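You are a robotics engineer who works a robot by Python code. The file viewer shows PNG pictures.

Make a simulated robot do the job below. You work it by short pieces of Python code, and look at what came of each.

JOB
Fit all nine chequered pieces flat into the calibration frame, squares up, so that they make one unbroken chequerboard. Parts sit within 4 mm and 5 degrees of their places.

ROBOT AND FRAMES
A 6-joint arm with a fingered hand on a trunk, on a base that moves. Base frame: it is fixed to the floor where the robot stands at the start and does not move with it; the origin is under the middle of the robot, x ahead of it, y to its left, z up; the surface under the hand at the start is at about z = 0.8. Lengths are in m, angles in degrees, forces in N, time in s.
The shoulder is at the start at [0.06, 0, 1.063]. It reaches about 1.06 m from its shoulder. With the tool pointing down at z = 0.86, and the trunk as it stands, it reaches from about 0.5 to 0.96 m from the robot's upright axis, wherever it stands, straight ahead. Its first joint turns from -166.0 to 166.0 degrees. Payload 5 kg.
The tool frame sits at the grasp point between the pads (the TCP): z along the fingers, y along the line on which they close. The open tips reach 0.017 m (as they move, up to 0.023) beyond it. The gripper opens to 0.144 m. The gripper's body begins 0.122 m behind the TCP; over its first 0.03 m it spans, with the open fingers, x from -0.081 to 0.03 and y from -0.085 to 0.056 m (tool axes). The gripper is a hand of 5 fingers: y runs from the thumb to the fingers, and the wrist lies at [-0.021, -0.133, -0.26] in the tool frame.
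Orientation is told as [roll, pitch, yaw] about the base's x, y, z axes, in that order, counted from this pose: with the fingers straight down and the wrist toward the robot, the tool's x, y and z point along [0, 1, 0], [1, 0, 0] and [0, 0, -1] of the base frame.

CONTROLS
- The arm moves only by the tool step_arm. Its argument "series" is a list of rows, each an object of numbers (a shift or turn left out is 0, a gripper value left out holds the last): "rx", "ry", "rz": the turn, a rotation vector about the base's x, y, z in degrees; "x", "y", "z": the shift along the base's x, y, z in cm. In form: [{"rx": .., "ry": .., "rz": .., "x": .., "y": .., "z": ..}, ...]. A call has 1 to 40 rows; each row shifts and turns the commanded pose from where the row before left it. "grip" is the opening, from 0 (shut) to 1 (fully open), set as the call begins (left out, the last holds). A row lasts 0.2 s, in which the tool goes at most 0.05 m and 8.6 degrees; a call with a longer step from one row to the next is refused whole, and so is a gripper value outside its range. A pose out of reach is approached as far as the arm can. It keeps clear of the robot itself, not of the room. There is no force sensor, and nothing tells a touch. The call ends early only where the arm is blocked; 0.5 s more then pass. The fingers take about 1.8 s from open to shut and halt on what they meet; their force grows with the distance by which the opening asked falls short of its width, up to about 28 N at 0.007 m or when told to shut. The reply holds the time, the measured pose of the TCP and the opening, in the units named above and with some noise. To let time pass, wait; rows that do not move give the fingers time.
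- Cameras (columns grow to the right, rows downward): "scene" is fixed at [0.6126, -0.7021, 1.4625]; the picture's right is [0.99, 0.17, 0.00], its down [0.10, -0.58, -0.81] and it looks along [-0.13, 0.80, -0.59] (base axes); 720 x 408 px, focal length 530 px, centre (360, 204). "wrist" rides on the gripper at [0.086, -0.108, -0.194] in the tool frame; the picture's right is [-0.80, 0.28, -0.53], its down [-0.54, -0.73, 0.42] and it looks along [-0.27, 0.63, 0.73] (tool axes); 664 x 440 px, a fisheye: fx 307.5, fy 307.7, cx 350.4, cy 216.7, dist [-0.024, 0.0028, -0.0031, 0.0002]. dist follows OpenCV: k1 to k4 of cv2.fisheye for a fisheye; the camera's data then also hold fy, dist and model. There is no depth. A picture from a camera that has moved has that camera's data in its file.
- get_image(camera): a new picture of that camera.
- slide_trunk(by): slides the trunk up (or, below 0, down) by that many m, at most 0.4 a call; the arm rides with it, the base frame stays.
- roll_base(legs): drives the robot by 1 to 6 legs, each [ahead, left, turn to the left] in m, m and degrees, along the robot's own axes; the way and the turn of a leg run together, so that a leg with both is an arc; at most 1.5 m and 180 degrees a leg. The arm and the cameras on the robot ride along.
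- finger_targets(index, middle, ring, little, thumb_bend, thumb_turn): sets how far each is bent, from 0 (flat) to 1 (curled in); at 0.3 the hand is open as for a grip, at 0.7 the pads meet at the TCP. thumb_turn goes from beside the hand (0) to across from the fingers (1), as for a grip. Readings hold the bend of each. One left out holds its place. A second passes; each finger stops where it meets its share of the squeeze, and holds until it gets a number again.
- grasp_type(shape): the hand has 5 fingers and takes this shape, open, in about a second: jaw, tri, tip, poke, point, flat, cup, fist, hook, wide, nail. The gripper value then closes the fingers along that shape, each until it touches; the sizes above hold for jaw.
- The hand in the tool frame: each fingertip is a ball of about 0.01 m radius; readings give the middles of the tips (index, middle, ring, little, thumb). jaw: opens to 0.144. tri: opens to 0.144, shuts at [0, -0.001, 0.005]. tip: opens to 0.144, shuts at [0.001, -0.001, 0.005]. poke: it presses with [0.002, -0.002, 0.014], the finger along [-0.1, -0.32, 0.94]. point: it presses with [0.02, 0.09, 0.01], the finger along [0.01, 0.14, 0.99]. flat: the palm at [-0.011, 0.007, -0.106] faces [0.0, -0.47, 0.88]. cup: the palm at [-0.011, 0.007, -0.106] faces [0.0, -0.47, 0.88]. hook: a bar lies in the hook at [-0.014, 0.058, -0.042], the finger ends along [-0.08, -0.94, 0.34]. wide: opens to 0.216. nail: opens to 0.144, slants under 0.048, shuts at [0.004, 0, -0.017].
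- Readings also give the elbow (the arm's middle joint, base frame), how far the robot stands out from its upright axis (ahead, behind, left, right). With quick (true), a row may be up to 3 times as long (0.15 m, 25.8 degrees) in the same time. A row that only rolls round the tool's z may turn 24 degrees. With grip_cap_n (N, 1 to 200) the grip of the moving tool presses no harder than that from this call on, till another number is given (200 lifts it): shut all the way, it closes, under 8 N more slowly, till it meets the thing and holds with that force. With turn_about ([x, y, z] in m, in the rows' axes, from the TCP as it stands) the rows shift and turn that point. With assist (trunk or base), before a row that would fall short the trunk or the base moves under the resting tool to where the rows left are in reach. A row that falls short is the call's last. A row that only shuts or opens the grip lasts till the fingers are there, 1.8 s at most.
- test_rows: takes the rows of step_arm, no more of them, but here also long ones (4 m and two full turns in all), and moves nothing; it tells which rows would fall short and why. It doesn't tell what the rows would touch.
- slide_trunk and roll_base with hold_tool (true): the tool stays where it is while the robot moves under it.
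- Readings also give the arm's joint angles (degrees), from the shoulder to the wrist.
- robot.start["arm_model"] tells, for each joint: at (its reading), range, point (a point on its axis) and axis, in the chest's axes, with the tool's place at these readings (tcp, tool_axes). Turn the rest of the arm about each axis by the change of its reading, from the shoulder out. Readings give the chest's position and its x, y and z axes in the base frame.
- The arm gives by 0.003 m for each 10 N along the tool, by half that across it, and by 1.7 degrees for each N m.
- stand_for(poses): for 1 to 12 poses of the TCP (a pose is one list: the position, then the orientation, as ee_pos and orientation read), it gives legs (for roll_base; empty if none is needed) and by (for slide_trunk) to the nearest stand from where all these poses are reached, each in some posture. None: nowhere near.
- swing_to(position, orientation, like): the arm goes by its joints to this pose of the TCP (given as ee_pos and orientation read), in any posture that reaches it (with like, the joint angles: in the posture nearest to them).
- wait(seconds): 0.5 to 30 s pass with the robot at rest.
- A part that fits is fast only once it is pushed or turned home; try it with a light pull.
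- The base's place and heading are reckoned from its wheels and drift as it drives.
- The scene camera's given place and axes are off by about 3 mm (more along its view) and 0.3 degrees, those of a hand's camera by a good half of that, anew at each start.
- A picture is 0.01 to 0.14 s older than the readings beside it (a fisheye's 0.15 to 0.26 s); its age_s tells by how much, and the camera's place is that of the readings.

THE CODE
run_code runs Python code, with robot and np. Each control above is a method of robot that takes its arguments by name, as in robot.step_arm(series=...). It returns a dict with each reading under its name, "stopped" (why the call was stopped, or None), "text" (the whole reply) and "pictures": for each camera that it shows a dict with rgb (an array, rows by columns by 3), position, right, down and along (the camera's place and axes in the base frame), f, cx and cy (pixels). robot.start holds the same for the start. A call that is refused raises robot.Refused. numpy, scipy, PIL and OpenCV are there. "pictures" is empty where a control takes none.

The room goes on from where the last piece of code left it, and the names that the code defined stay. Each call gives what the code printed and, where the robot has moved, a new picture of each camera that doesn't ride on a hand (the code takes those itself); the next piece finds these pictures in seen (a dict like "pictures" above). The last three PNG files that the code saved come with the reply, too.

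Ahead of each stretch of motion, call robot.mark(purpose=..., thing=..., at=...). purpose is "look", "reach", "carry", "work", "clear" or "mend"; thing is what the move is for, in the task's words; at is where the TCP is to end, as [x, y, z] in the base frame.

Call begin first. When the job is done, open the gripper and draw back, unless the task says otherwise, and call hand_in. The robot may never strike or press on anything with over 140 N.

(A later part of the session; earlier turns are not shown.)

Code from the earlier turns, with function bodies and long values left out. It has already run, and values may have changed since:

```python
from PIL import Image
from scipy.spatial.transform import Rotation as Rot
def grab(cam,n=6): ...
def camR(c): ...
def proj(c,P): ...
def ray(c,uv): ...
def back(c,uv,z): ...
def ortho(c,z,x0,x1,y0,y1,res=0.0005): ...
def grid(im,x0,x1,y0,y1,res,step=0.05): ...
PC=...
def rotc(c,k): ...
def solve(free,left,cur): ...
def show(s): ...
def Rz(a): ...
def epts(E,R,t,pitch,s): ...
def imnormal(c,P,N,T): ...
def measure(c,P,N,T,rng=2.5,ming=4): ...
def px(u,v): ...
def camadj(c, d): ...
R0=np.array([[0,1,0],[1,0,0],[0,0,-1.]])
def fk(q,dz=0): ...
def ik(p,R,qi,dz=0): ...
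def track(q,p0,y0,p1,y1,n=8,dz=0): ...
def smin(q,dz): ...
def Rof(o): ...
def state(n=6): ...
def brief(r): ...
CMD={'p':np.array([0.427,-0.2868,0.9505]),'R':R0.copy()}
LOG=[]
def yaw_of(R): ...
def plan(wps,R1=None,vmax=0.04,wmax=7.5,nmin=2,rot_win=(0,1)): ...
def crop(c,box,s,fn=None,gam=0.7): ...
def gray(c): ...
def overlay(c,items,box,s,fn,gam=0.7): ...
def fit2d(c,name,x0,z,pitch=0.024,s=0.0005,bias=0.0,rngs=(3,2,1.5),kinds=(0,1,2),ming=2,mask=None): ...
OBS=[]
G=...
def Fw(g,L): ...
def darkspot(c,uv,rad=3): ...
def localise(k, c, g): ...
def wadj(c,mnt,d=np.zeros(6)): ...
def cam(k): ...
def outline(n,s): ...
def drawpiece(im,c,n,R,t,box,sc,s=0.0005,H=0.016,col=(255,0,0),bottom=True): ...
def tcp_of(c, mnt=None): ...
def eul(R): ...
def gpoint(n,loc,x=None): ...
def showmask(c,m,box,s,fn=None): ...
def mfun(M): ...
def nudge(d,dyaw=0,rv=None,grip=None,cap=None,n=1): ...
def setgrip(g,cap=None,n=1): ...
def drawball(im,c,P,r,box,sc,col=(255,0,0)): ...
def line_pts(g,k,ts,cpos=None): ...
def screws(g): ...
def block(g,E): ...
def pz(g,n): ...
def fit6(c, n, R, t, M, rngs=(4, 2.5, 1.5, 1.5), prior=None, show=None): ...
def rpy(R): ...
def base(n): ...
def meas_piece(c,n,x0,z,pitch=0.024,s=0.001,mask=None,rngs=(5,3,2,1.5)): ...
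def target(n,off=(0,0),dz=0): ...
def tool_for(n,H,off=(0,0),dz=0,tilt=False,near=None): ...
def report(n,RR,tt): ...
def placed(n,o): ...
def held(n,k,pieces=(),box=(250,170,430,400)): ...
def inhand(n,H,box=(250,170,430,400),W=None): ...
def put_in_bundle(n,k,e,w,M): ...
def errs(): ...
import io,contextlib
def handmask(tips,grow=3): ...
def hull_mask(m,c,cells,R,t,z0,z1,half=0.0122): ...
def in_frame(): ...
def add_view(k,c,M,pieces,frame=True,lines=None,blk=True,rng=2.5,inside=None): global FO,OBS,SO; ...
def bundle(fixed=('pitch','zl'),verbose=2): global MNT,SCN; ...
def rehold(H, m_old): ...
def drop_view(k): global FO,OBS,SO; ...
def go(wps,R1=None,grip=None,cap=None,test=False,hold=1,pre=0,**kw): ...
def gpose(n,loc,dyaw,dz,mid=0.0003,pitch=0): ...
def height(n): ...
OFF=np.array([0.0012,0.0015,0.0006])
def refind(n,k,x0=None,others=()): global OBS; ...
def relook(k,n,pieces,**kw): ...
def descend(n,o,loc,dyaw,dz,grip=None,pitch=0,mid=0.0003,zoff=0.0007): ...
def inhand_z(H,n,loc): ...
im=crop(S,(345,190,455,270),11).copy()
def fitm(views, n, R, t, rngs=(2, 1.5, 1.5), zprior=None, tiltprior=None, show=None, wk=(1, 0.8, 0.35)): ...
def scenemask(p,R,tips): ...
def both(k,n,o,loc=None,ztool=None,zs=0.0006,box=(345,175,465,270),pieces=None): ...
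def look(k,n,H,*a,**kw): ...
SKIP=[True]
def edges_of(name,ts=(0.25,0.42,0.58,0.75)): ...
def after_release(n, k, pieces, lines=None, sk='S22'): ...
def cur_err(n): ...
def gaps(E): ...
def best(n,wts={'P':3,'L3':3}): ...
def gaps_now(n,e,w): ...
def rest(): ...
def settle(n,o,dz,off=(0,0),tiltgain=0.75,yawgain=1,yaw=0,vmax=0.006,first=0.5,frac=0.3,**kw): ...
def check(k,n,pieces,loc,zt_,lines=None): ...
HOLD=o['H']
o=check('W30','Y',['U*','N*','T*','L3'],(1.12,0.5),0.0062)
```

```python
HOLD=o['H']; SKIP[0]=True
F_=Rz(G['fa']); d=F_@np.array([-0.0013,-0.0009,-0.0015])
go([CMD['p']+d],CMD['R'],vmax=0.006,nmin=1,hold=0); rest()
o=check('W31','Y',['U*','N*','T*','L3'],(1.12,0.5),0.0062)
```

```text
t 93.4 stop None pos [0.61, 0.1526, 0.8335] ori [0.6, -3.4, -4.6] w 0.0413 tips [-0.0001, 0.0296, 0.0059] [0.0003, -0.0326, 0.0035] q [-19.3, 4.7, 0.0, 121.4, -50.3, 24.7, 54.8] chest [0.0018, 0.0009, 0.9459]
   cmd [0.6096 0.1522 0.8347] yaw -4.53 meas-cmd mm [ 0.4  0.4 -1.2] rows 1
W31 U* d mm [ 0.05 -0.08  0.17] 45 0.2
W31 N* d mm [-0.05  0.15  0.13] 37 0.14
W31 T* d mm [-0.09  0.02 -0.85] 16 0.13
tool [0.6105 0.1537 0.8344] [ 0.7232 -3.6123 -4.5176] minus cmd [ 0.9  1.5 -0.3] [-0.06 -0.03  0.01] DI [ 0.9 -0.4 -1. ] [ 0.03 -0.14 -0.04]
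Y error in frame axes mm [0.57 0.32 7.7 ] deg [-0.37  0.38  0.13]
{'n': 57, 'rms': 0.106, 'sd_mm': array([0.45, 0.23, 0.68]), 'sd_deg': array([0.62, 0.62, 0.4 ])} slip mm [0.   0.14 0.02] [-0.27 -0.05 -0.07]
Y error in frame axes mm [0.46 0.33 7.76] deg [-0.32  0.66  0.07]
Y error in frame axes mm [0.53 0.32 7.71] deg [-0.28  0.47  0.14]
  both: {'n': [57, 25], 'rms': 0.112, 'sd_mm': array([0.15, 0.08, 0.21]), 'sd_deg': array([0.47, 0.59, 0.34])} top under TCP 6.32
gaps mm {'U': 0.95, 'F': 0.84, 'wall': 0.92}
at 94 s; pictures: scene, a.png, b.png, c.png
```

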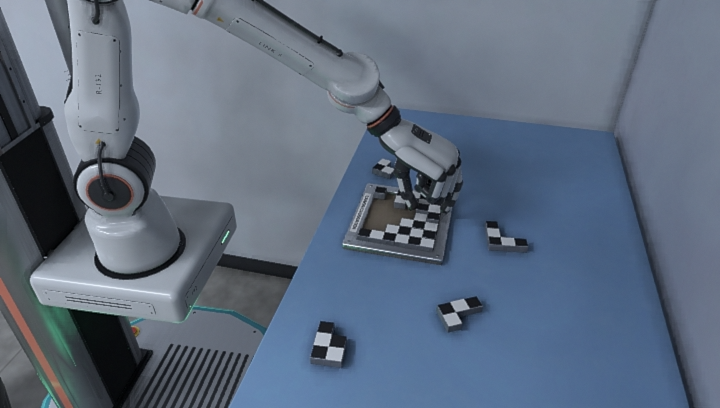

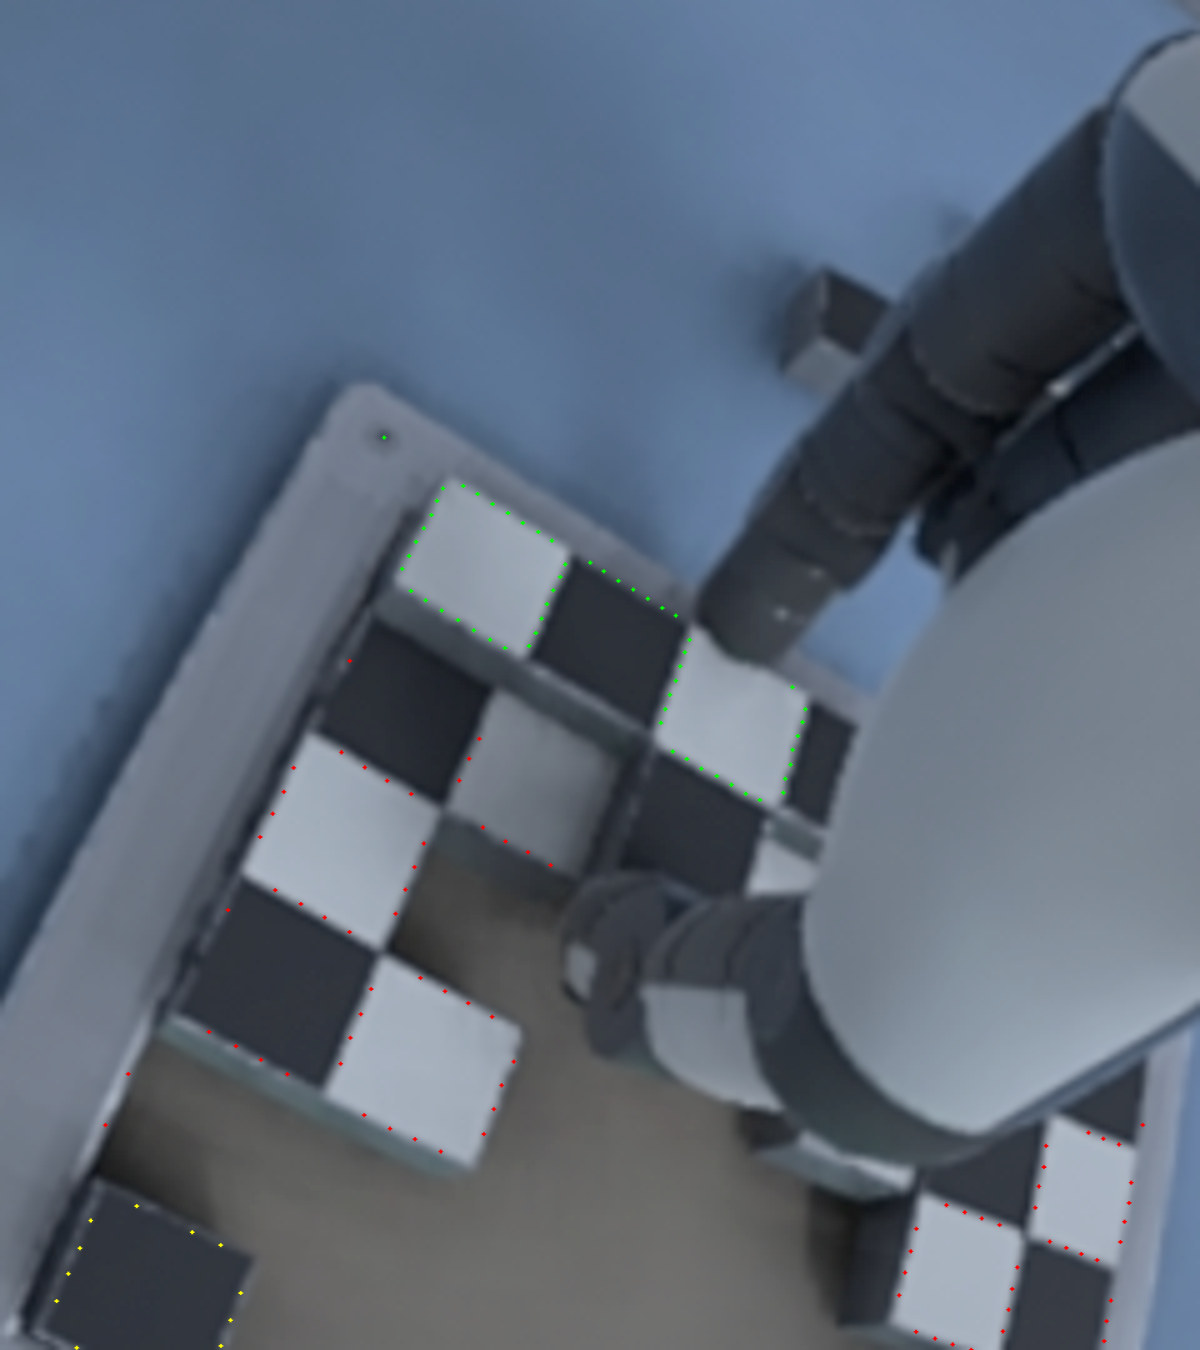

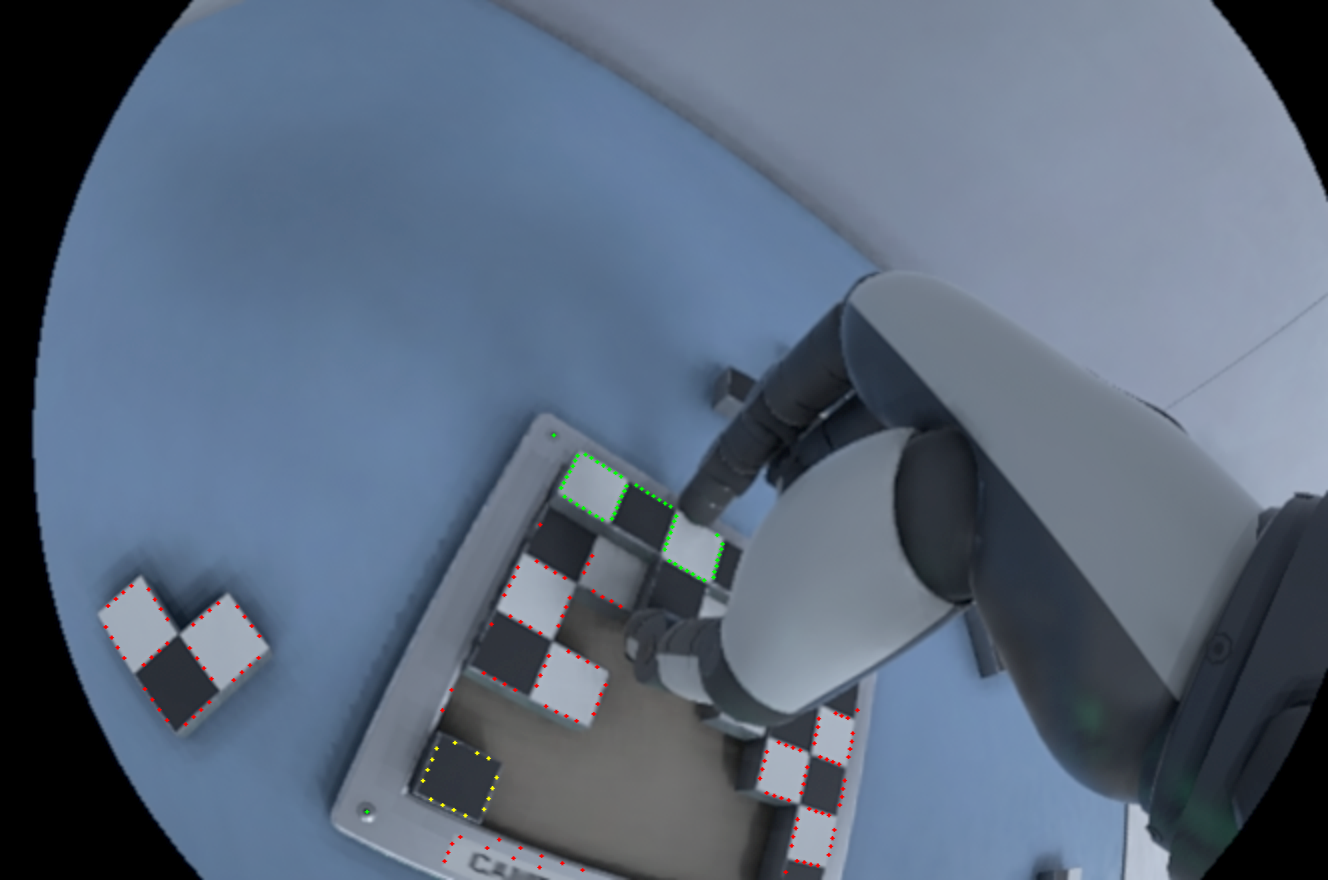

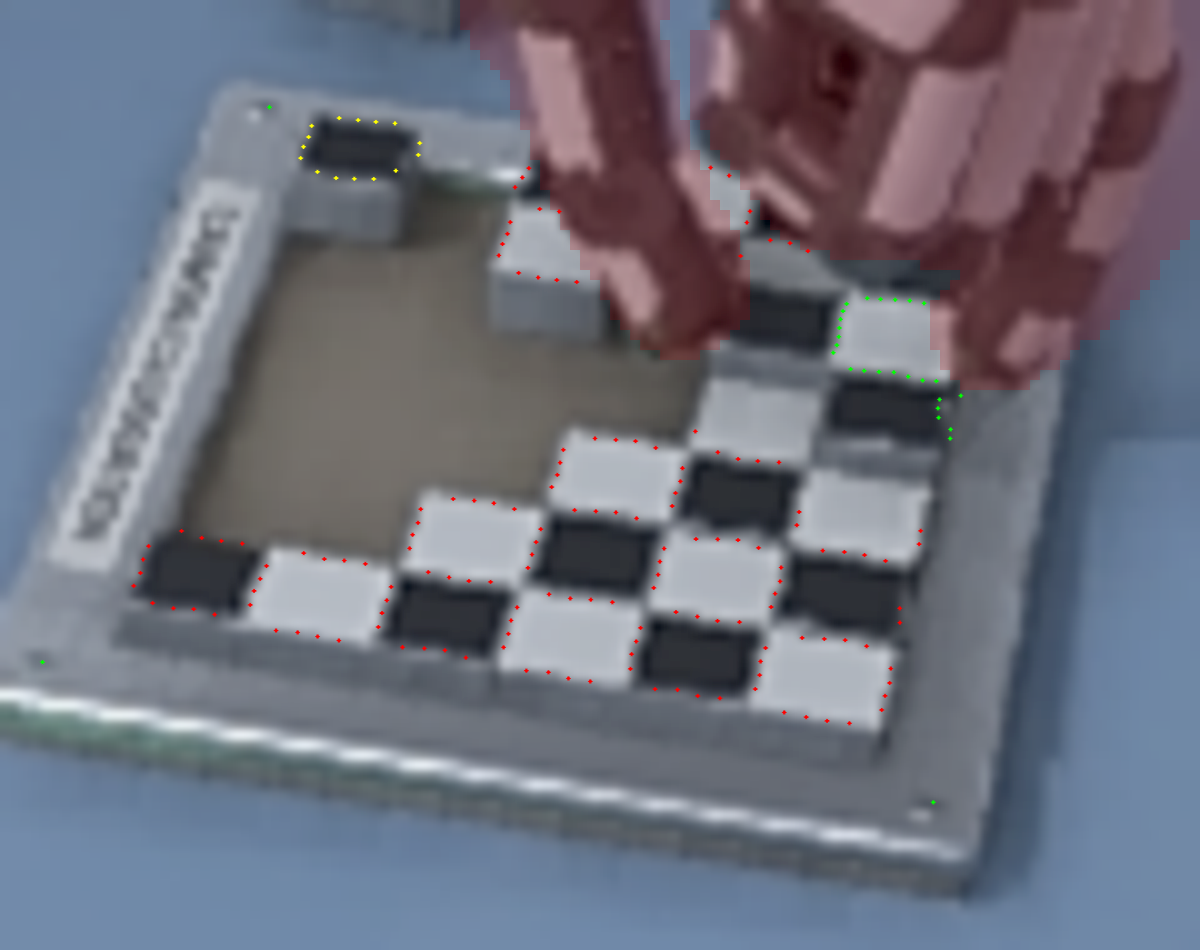

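```python
HOLD=o['H']
d=F_@np.array([-0.0002,0.0,-0.0046])
go([CMD['p']+d],CMD['R'],vmax=0.006,nmin=1,hold=0); rest()
o=check('W32','Y',['U*','N*','T*','L3'],(1.12,0.5),0.0063)
```

```text
t 94.6 stop None pos [0.6088, 0.1535, 0.8294] ori [0.8, -3.5, -4.6] w 0.0413 tips [-0.0001, 0.0296, 0.0059] [0.0003, -0.0326, 0.0035] q [-19.3, 5.0, 0.0, 121.7, -51.4, 24.2, 56.3] chest [0.0018, 0.001, 0.9459]
   cmd [0.6094 0.1522 0.8301] yaw -4.53 meas-cmd mm [-0.6  1.3 -0.7] rows 1
W32 U* d mm [ 0.06 -0.07  0.19] 46 0.19
W32 N* d mm [-0.06  0.17  0.2 ] 36 0.14
W32 T* d mm [-0.2  -0.06  0.45] 16 0.16
tool [0.6099 0.1537 0.8299] [ 0.7914 -3.603  -4.5424] minus cmd [ 0.5  1.5 -0.1] [ 0.01 -0.02 -0.01] DI [ 1.1 -0.7 -0.5] [ 0.03 -0.15  0.07]
Y error in frame axes mm [-0.07  0.28  3.32] deg [-0.25  0.32  0.21]
{'n': 57, 'rms': 0.105, 'sd_mm': array([0.44, 0.22, 0.65]), 'sd_deg': array([0.61, 0.66, 0.39])} slip mm [ 0.04  0.07 -0.1 ] [-0.15 -0.03 -0.1 ]
Y error in frame axes mm [-0.08  0.25  3.25] deg [-0.21  0.48  0.11]
Y error in frame axes mm [-0.08  0.26  3.27] deg [-0.25  0.48  0.13]
  both: {'n': [57, 22], 'rms': 0.11, 'sd_mm': array([0.15, 0.08, 0.2 ]), 'sd_deg': array([0.46, 0.6 , 0.34])} top under TCP 6.30
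gaps mm {'U': 1.02, 'F': 0.77, 'wall': 0.98}
at 95 s; pictures: scene, a.png, b.png, c.png
```

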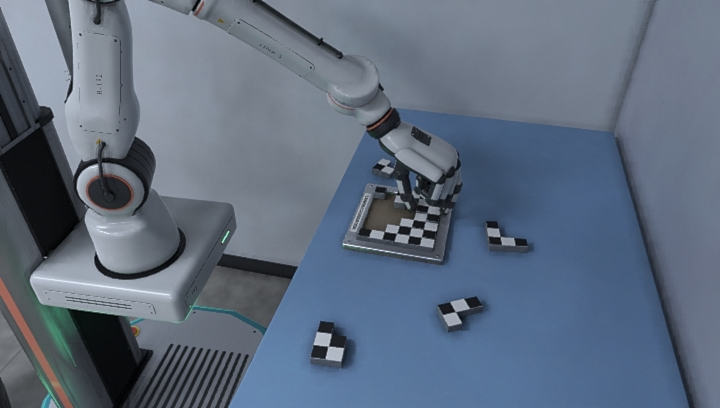

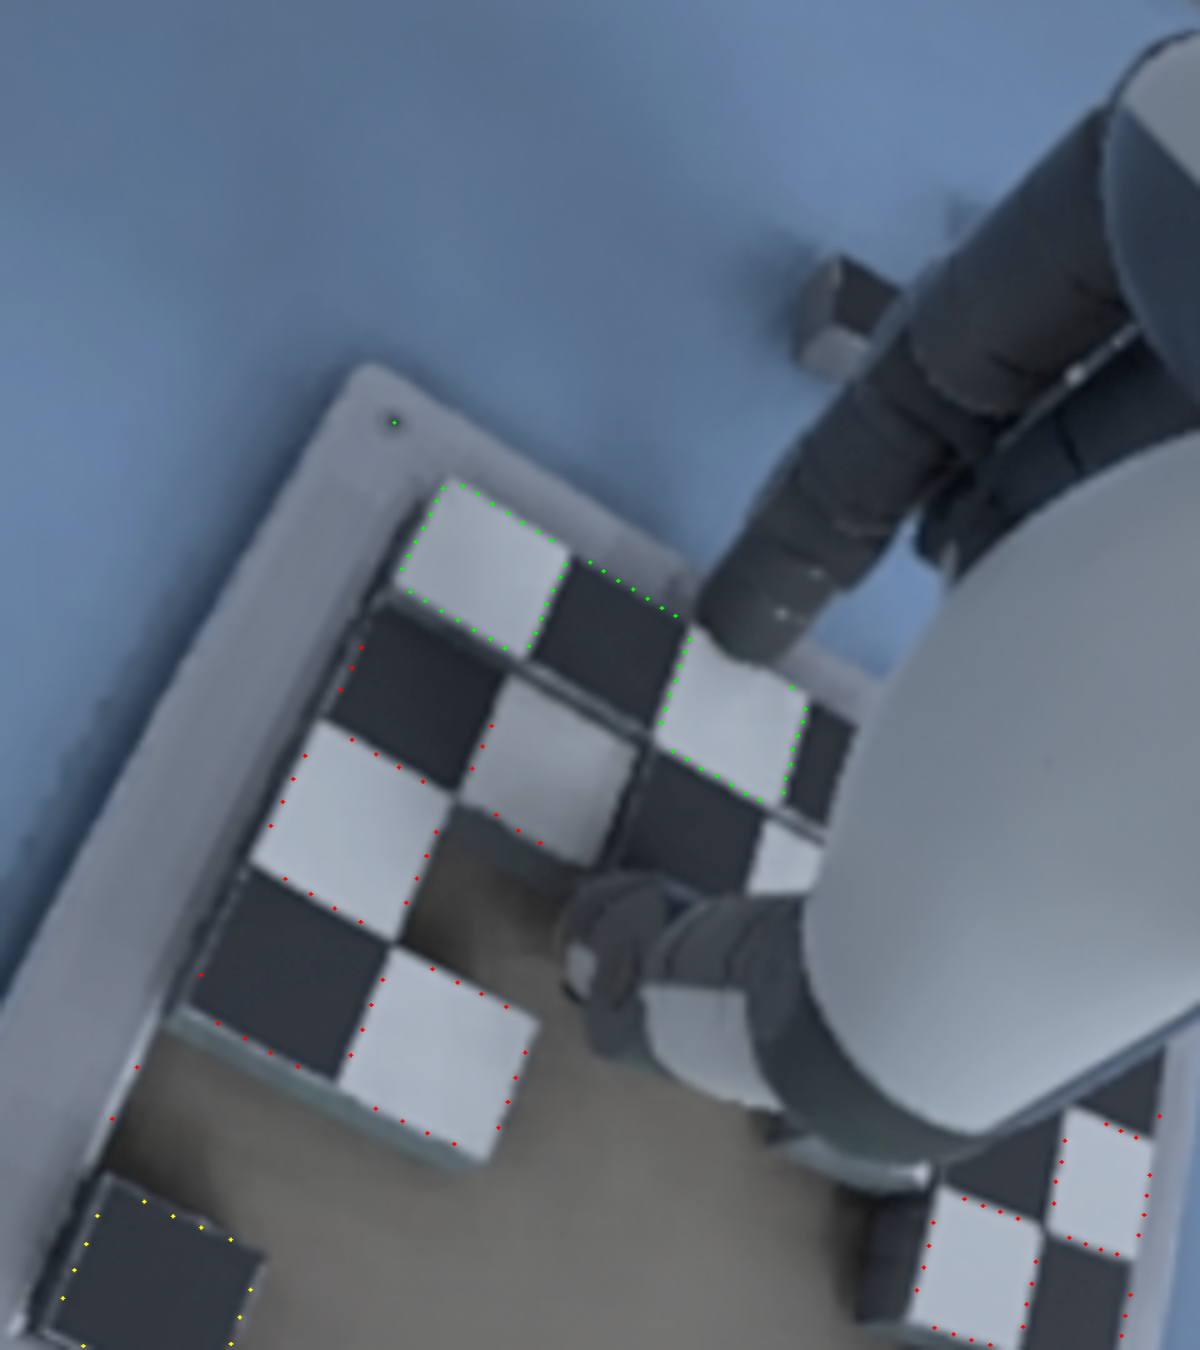

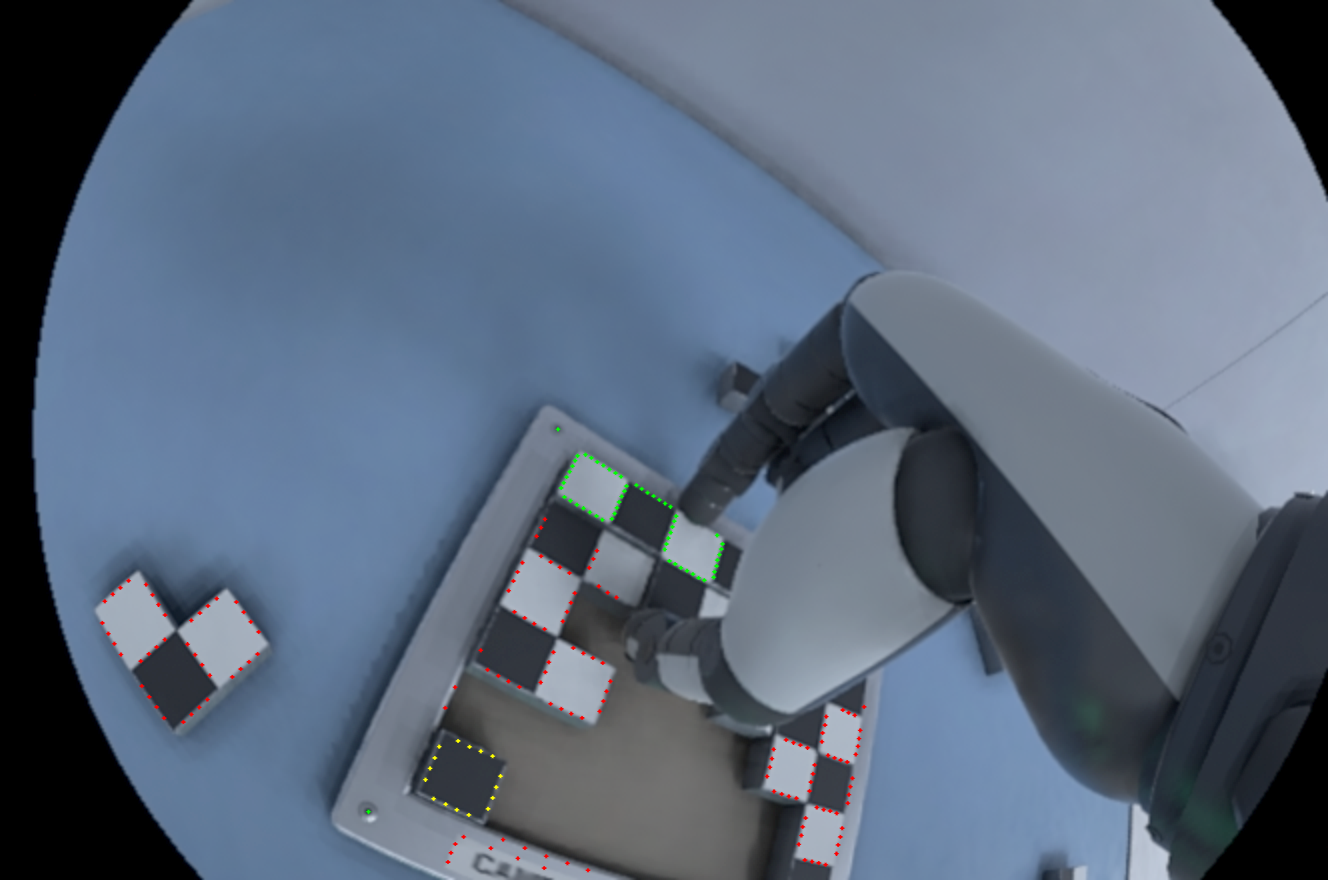

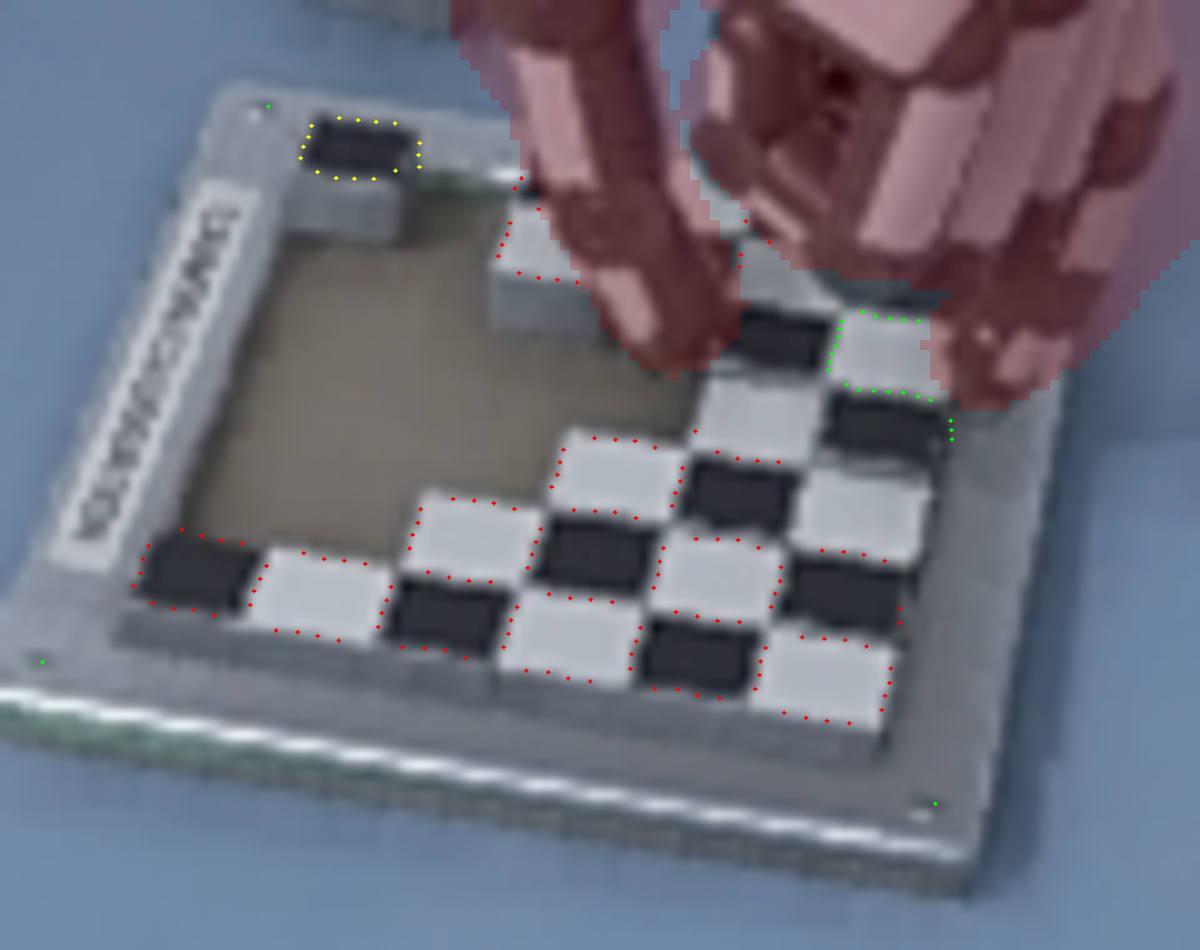

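```python
robot.mark(purpose='clear',thing='Y-shaped chequered piece',at=[float(v) for v in CMD['p']+[0,0,0.022]])
setgrip(0.39,n=2); rest()
o=after_release('Y','W33',['U*','N*','T*','L3'])
```

```text
t 96.7 stop None pos [0.6089, 0.1534, 0.8298] ori [0.8, -3.5, -4.6] w 0.0557 tips [0.0001, 0.0389, 0.0055] [-0.0007, -0.0391, 0.004] q [-19.3, 5.0, 0.0, 121.7, -51.3, 24.1, 56.2] chest [0.0017, 0.0009, 0.9459]
W33 U* d mm [ 0.06 -0.11  0.23] 55 0.19
W33 N* d mm [-0.07  0.09  0.06] 36 0.15
W33 T* d mm [-0.12 -0.02  0.63] 14 0.15
W33 L3 d mm [ 0.05  0.03 -0.03] 40 0.07
tool [0.6099 0.1537 0.8301] [ 0.7985 -3.6052 -4.5338] minus cmd [0.5 1.5 0.1] [ 0.01 -0.03 -0.  ] DI [ 1.1 -0.7 -0.4] [ 0.04 -0.14  0.06]
Y error in frame axes mm [0.2  0.   0.12] deg [ 0.08  0.22 -0.15]
  both: {'n': [67, 38], 'rms': 0.128, 'sd_mm': array([0.14, 0.08, 0.2 ]), 'sd_deg': array([0.48, 0.52, 0.34])} top under TCP 10.32
at 97 s; pictures: scene, a.png, b.png, c.png
```

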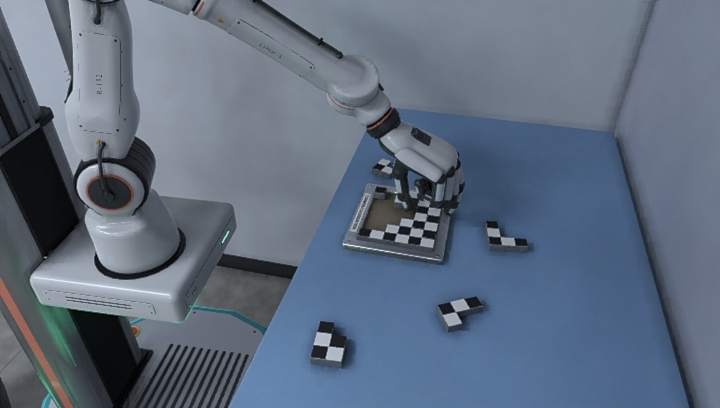

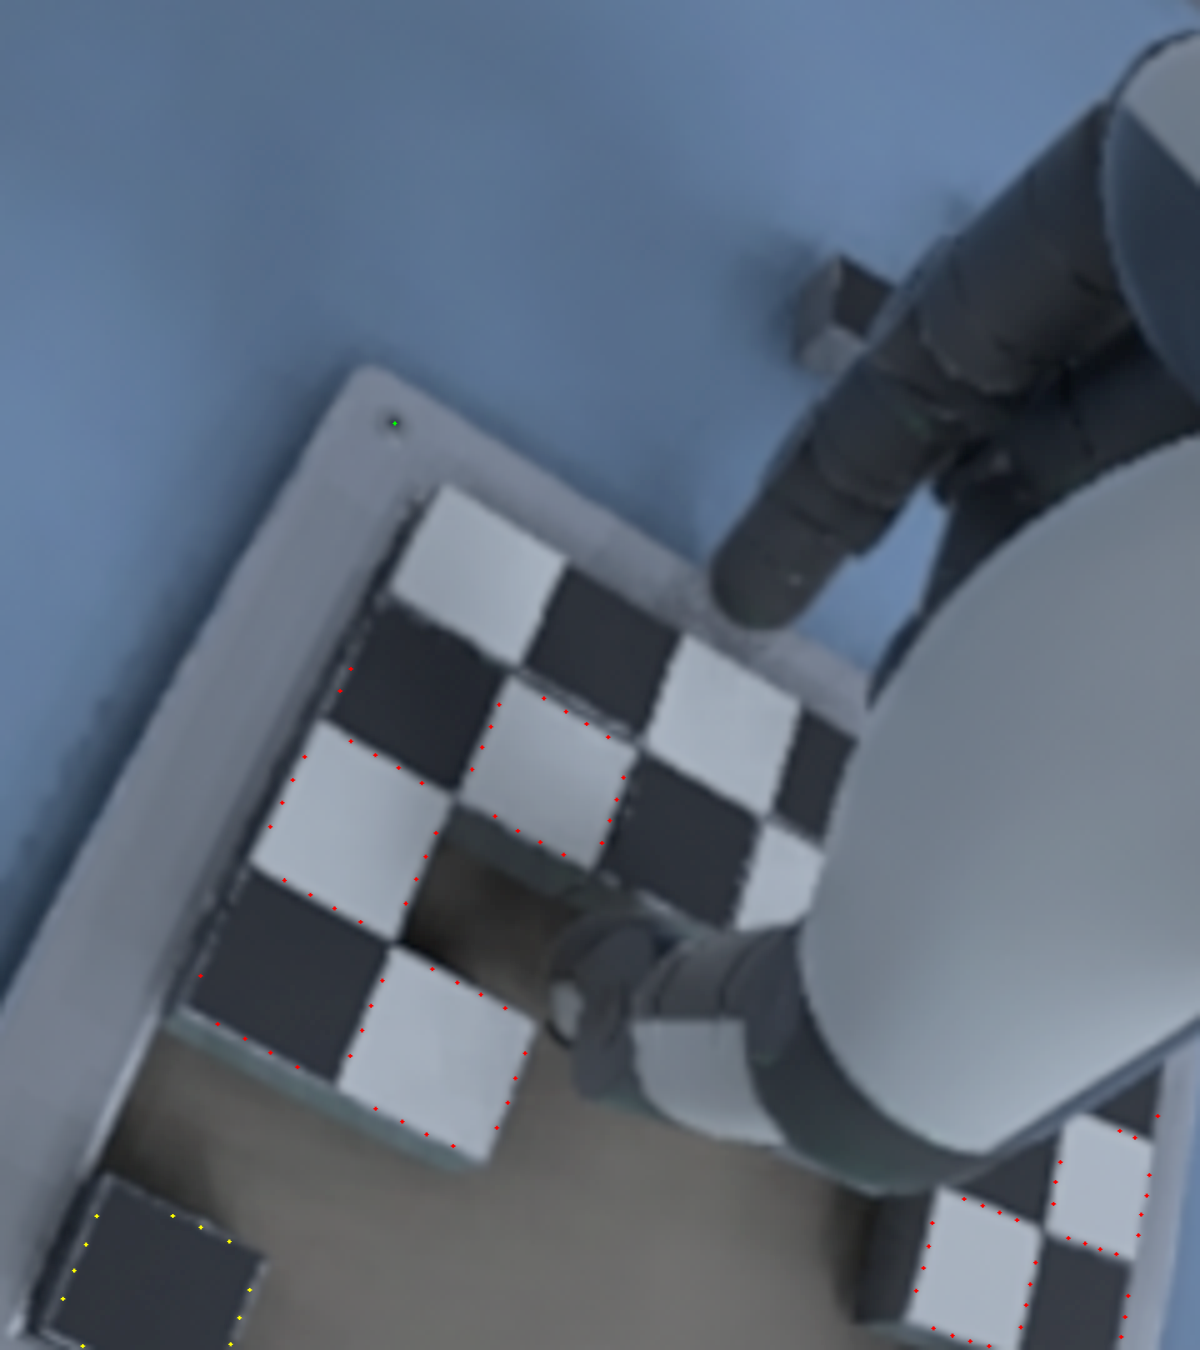

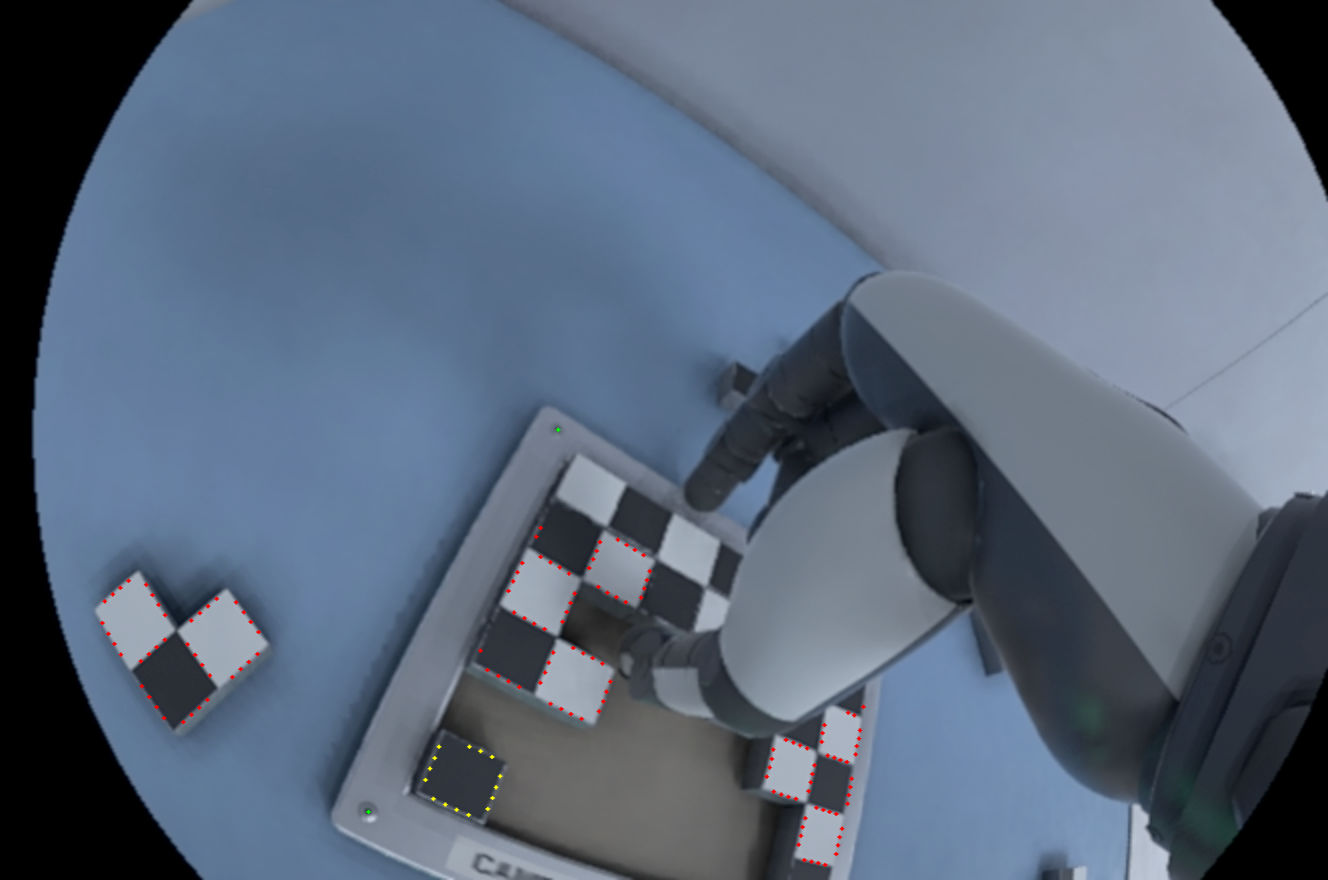

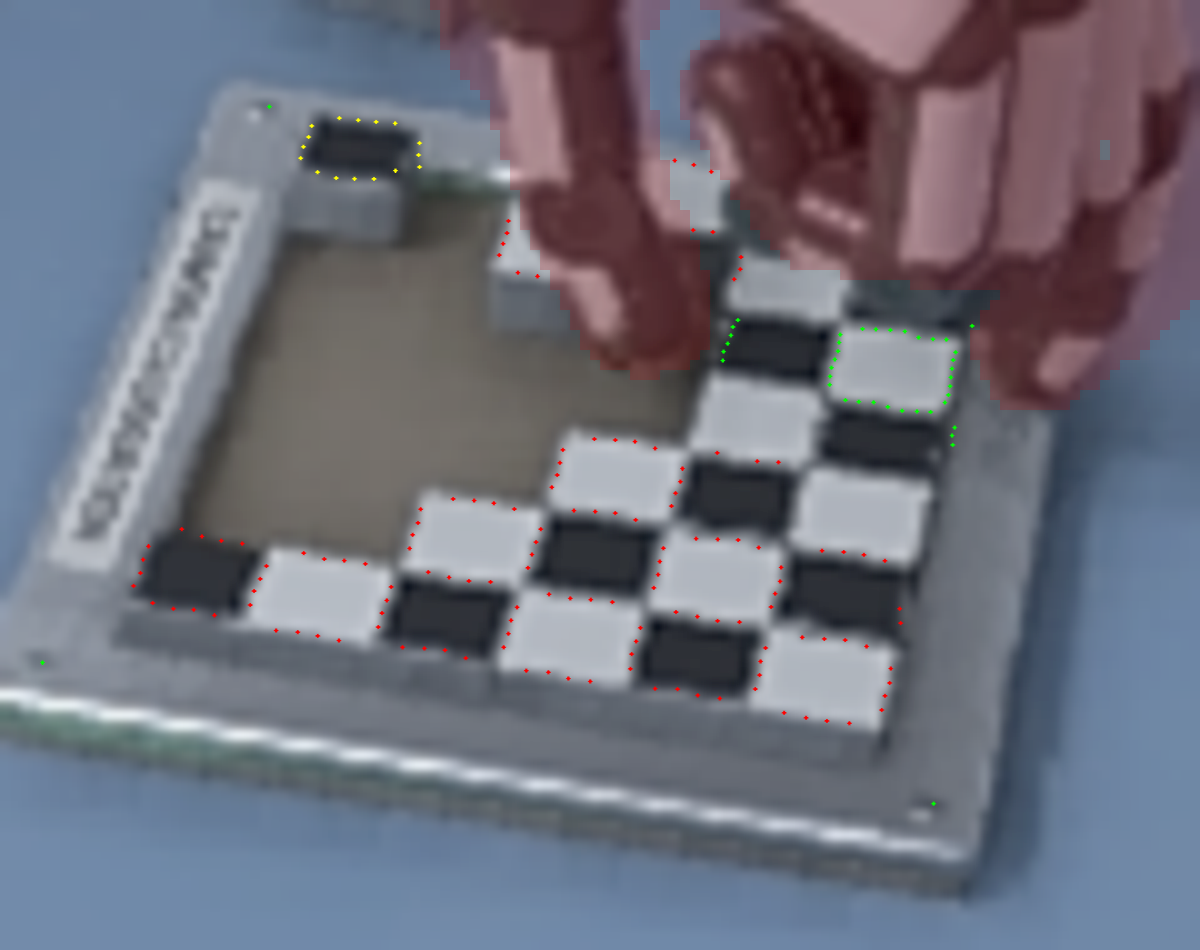

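```python
put_in_bundle('Y','W33',o['e'],o['w'],o['M']); errs(); print(best('V'))
LOC=(0,1.05)
pg,Rg=gpose('V',LOC,0,0.0062); print(pg,eul(Rg))
Rpl=Rz(85.4)@R0; ppl=target('V')[1]+target('V')[0]@np.r_[np.array(LOC)*0.024,0.0062]
print(ppl)
go([CMD['p']+[0,0,0.03],pg+[0,0,0.03],pg,pg+[0,0,0.04],ppl+[0,0,0.035],ppl],Rpl,test=True)
go([CMD['p']+[0,0,0.022]],CMD['R'],vmax=0.012,hold=0)
robot.mark(purpose='reach',thing='V-shaped chequered piece',at=[float(v) for v in pg])
hov=pg+[0,0,0.022]-OFF
go([(CMD['p']+hov)/2+[0,0,0.008],hov],Rg,grip=0.28); rest()
SKIP[0]=False
o=look('W34',None,None,['V','U*','Y*','L3'],dob=False)
```

```text
U error in frame axes mm [-0.23  0.39  0.  ] deg [ 0.    0.   -0.51]
F error in frame axes mm [0.34 0.6  0.  ] deg [ 0.    0.   -0.08]
T error in frame axes mm [ 0.18 -0.83  0.  ] deg [0.   0.   0.05]
N error in frame axes mm [ 0.57 -0.65  0.  ] deg [ 0.    0.   -0.55]
Y error in frame axes mm [ 0.38 -0.01  0.  ] deg [ 0.    0.   -0.04]
P [ 0.03 -0.21 -0.02] least gap 1.16
L4 [-0.25 -0.06  0.25] least gap 0.99
L3 [-0.23 -0.03 -0.21] least gap 0.98
V [-0.05  0.32  0.38] least gap 0.88
[-0.0521  0.3174  0.3771]
[0.7362 0.1099 0.8217] [0.    0.    4.285]
[0.5471 0.1308 0.8265]
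15 every row is in reach
t 98.1 stop None pos [0.6094, 0.154, 0.8501] ori [0.8, -3.6, -4.6] w 0.0553 tips [0.0001, 0.0389, 0.0055] [-0.0007, -0.0391, 0.004] q [-19.4, 3.3, 0.0, 120.4, -47.2, 26.8, 50.3] chest [0.0017, 0.0009, 0.9459]
   cmd [0.6094 0.1522 0.8521] yaw -4.53 meas-cmd mm [-0.   1.8 -2. ] rows 2
t 99.6 stop None pos [0.7349, 0.1104, 0.8431] ori [0.0, 0.2, 4.2] w 0.0394 tips [-0.0003, 0.0305, 0.0064] [0.0005, -0.0323, 0.0041] q [-8.2, 21.8, 0.0, 95.8, -12.8, 29.7, 0.3] chest [0.0022, 0.0008, 0.946]
   cmd [0.735  0.1084 0.8431] yaw 4.28 meas-cmd mm [-0.1  2.  -0. ] rows 6
W34 V d mm [ 0.06 -0.01  0.14] 35 0.24
W34 U* d mm [ 0.07 -0.11  0.18] 42 0.14
W34 Y* d mm [-0.02  0.01 -0.03] 38 0.14
W34 L3 d mm [0. 0. 0.] 0 0
tool [0.7358 0.1102 0.8429] [0.019  0.0886 4.1976] minus cmd [ 0.8  1.8 -0.2] [ 0.02  0.09 -0.09] DI [-0.5  0.4  0.4] [ 0.05  0.1  -0.01]
at 100 s; pictures: scene, a.png, b.png
```

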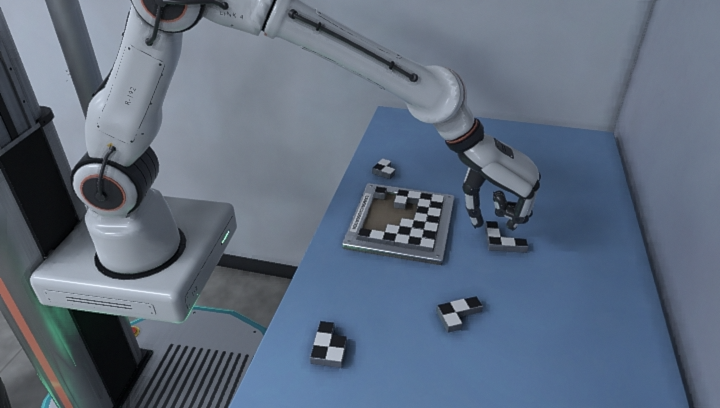

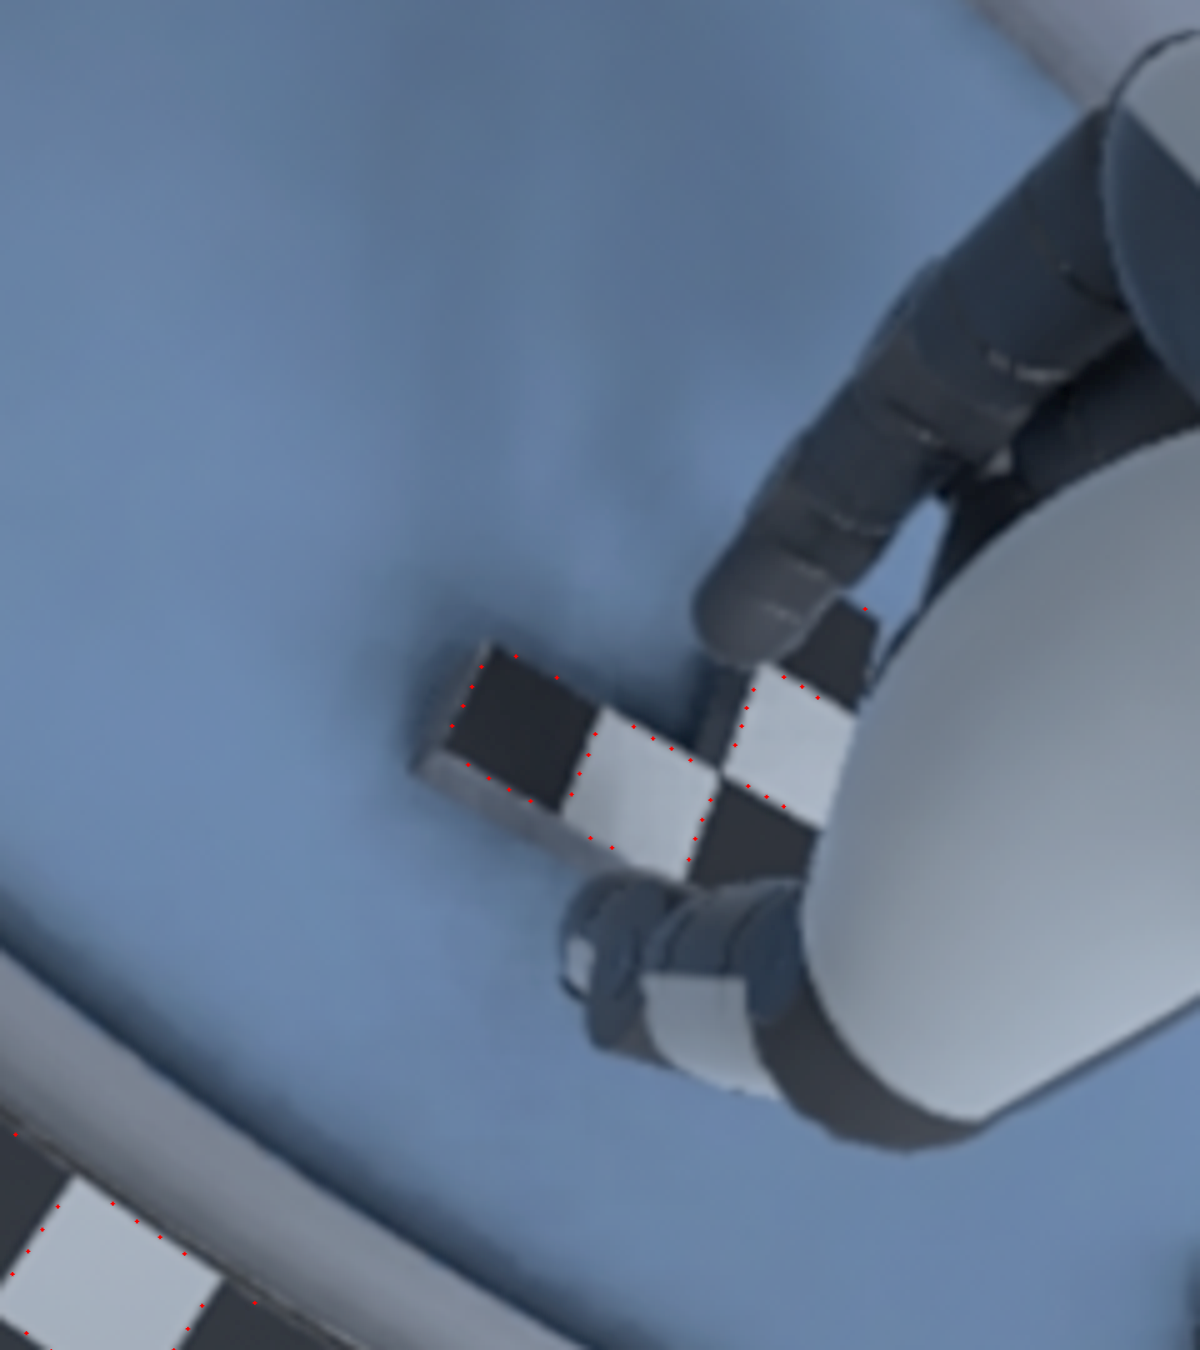

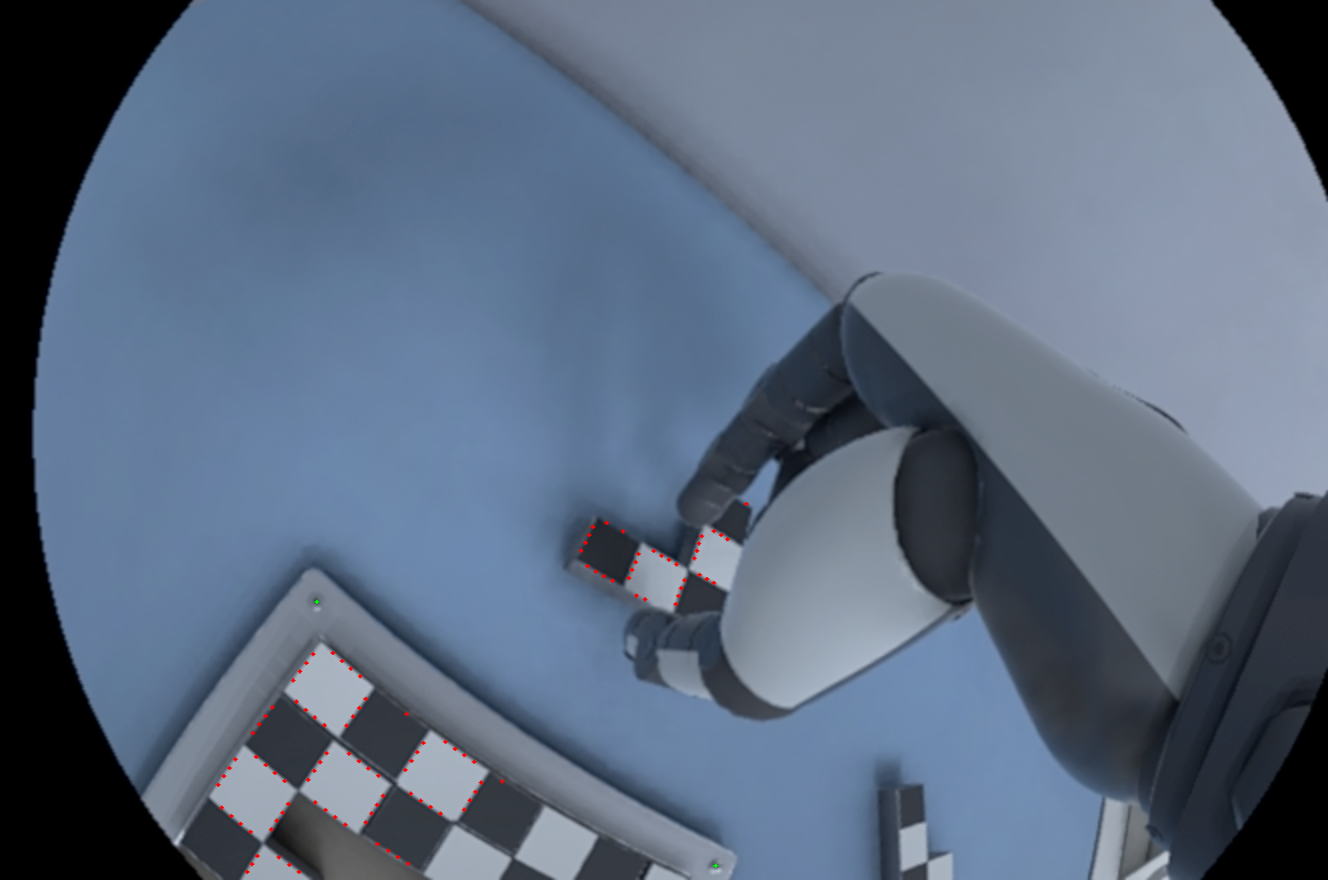

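```python
descend('V',o,LOC,0,0.0058,pitch=0,mid=-0.0003,zoff=0.0003); rest(); height('V')
```

```text
descend mm [  1.   -0.3 -22.2] to [0.7369 0.1099 0.8212]
t 101.4 stop None pos [0.7357, 0.1091, 0.8208] ori [0.1, 0.0, 4.2] w 0.0394 tips [-0.0003, 0.0305, 0.0064] [0.0005, -0.0323, 0.0041] q [-8.0, 23.3, 0.0, 97.2, -12.4, 26.3, 1.7] chest [0.0022, 0.0008, 0.9459]
   cmd [0.7361 0.1081 0.8209] yaw 4.37 meas-cmd mm [-0.4  1.  -0.1] rows 6
TCP over top mm: by picture 6.2, by reading 5.5, by camera pose 4.9
tips in piece mm [array([30.8, 23.1, -1.6]), array([-32. ,  24.2,   0.9])]
at 102 s; pictures: scene
```

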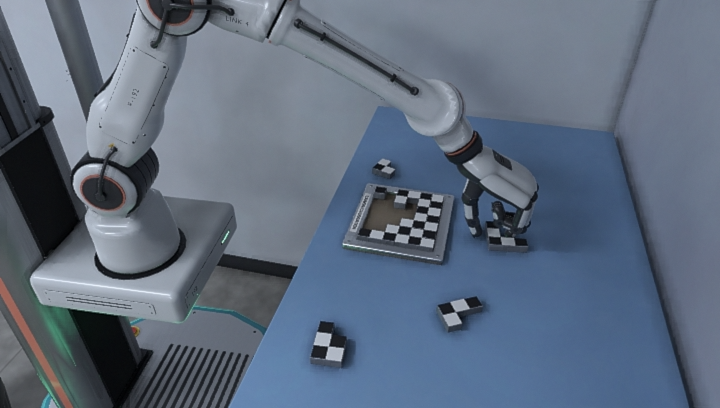

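```python
setgrip(0,10); rest(); HOLD,Wg,Mg=held('V','Wg')
```

```text
t 103.4 stop None pos [0.7356, 0.1091, 0.8208] ori [0.1, 0.0, 4.2] w 0.0186 tips [0.001, 0.0171, 0.0056] [0.0002, -0.0216, 0.0041] q [-8.0, 23.3, 0.0, 97.2, -12.5, 26.3, 1.8] chest [0.0006, -0.0003, 0.9456]
tool [0.7359 0.1085 0.8202] [-0.0337  0.1755  4.2831] piece [ 0.07 -0.57  5.11] top over its rest mm -1.93 moved [-1.6  0.1  1. ] {'n': 32, 'rms': 0.085, 'sd_mm': array([4.59, 3.3 , 7.82]), 'sd_deg': array([6.06, 2.25, 1.22])}
tips in piece mm [array([17.5, 25. ,  1. ]), array([-21.2,  24.8,   3. ])]
at 104 s; pictures: scene, a.png
```

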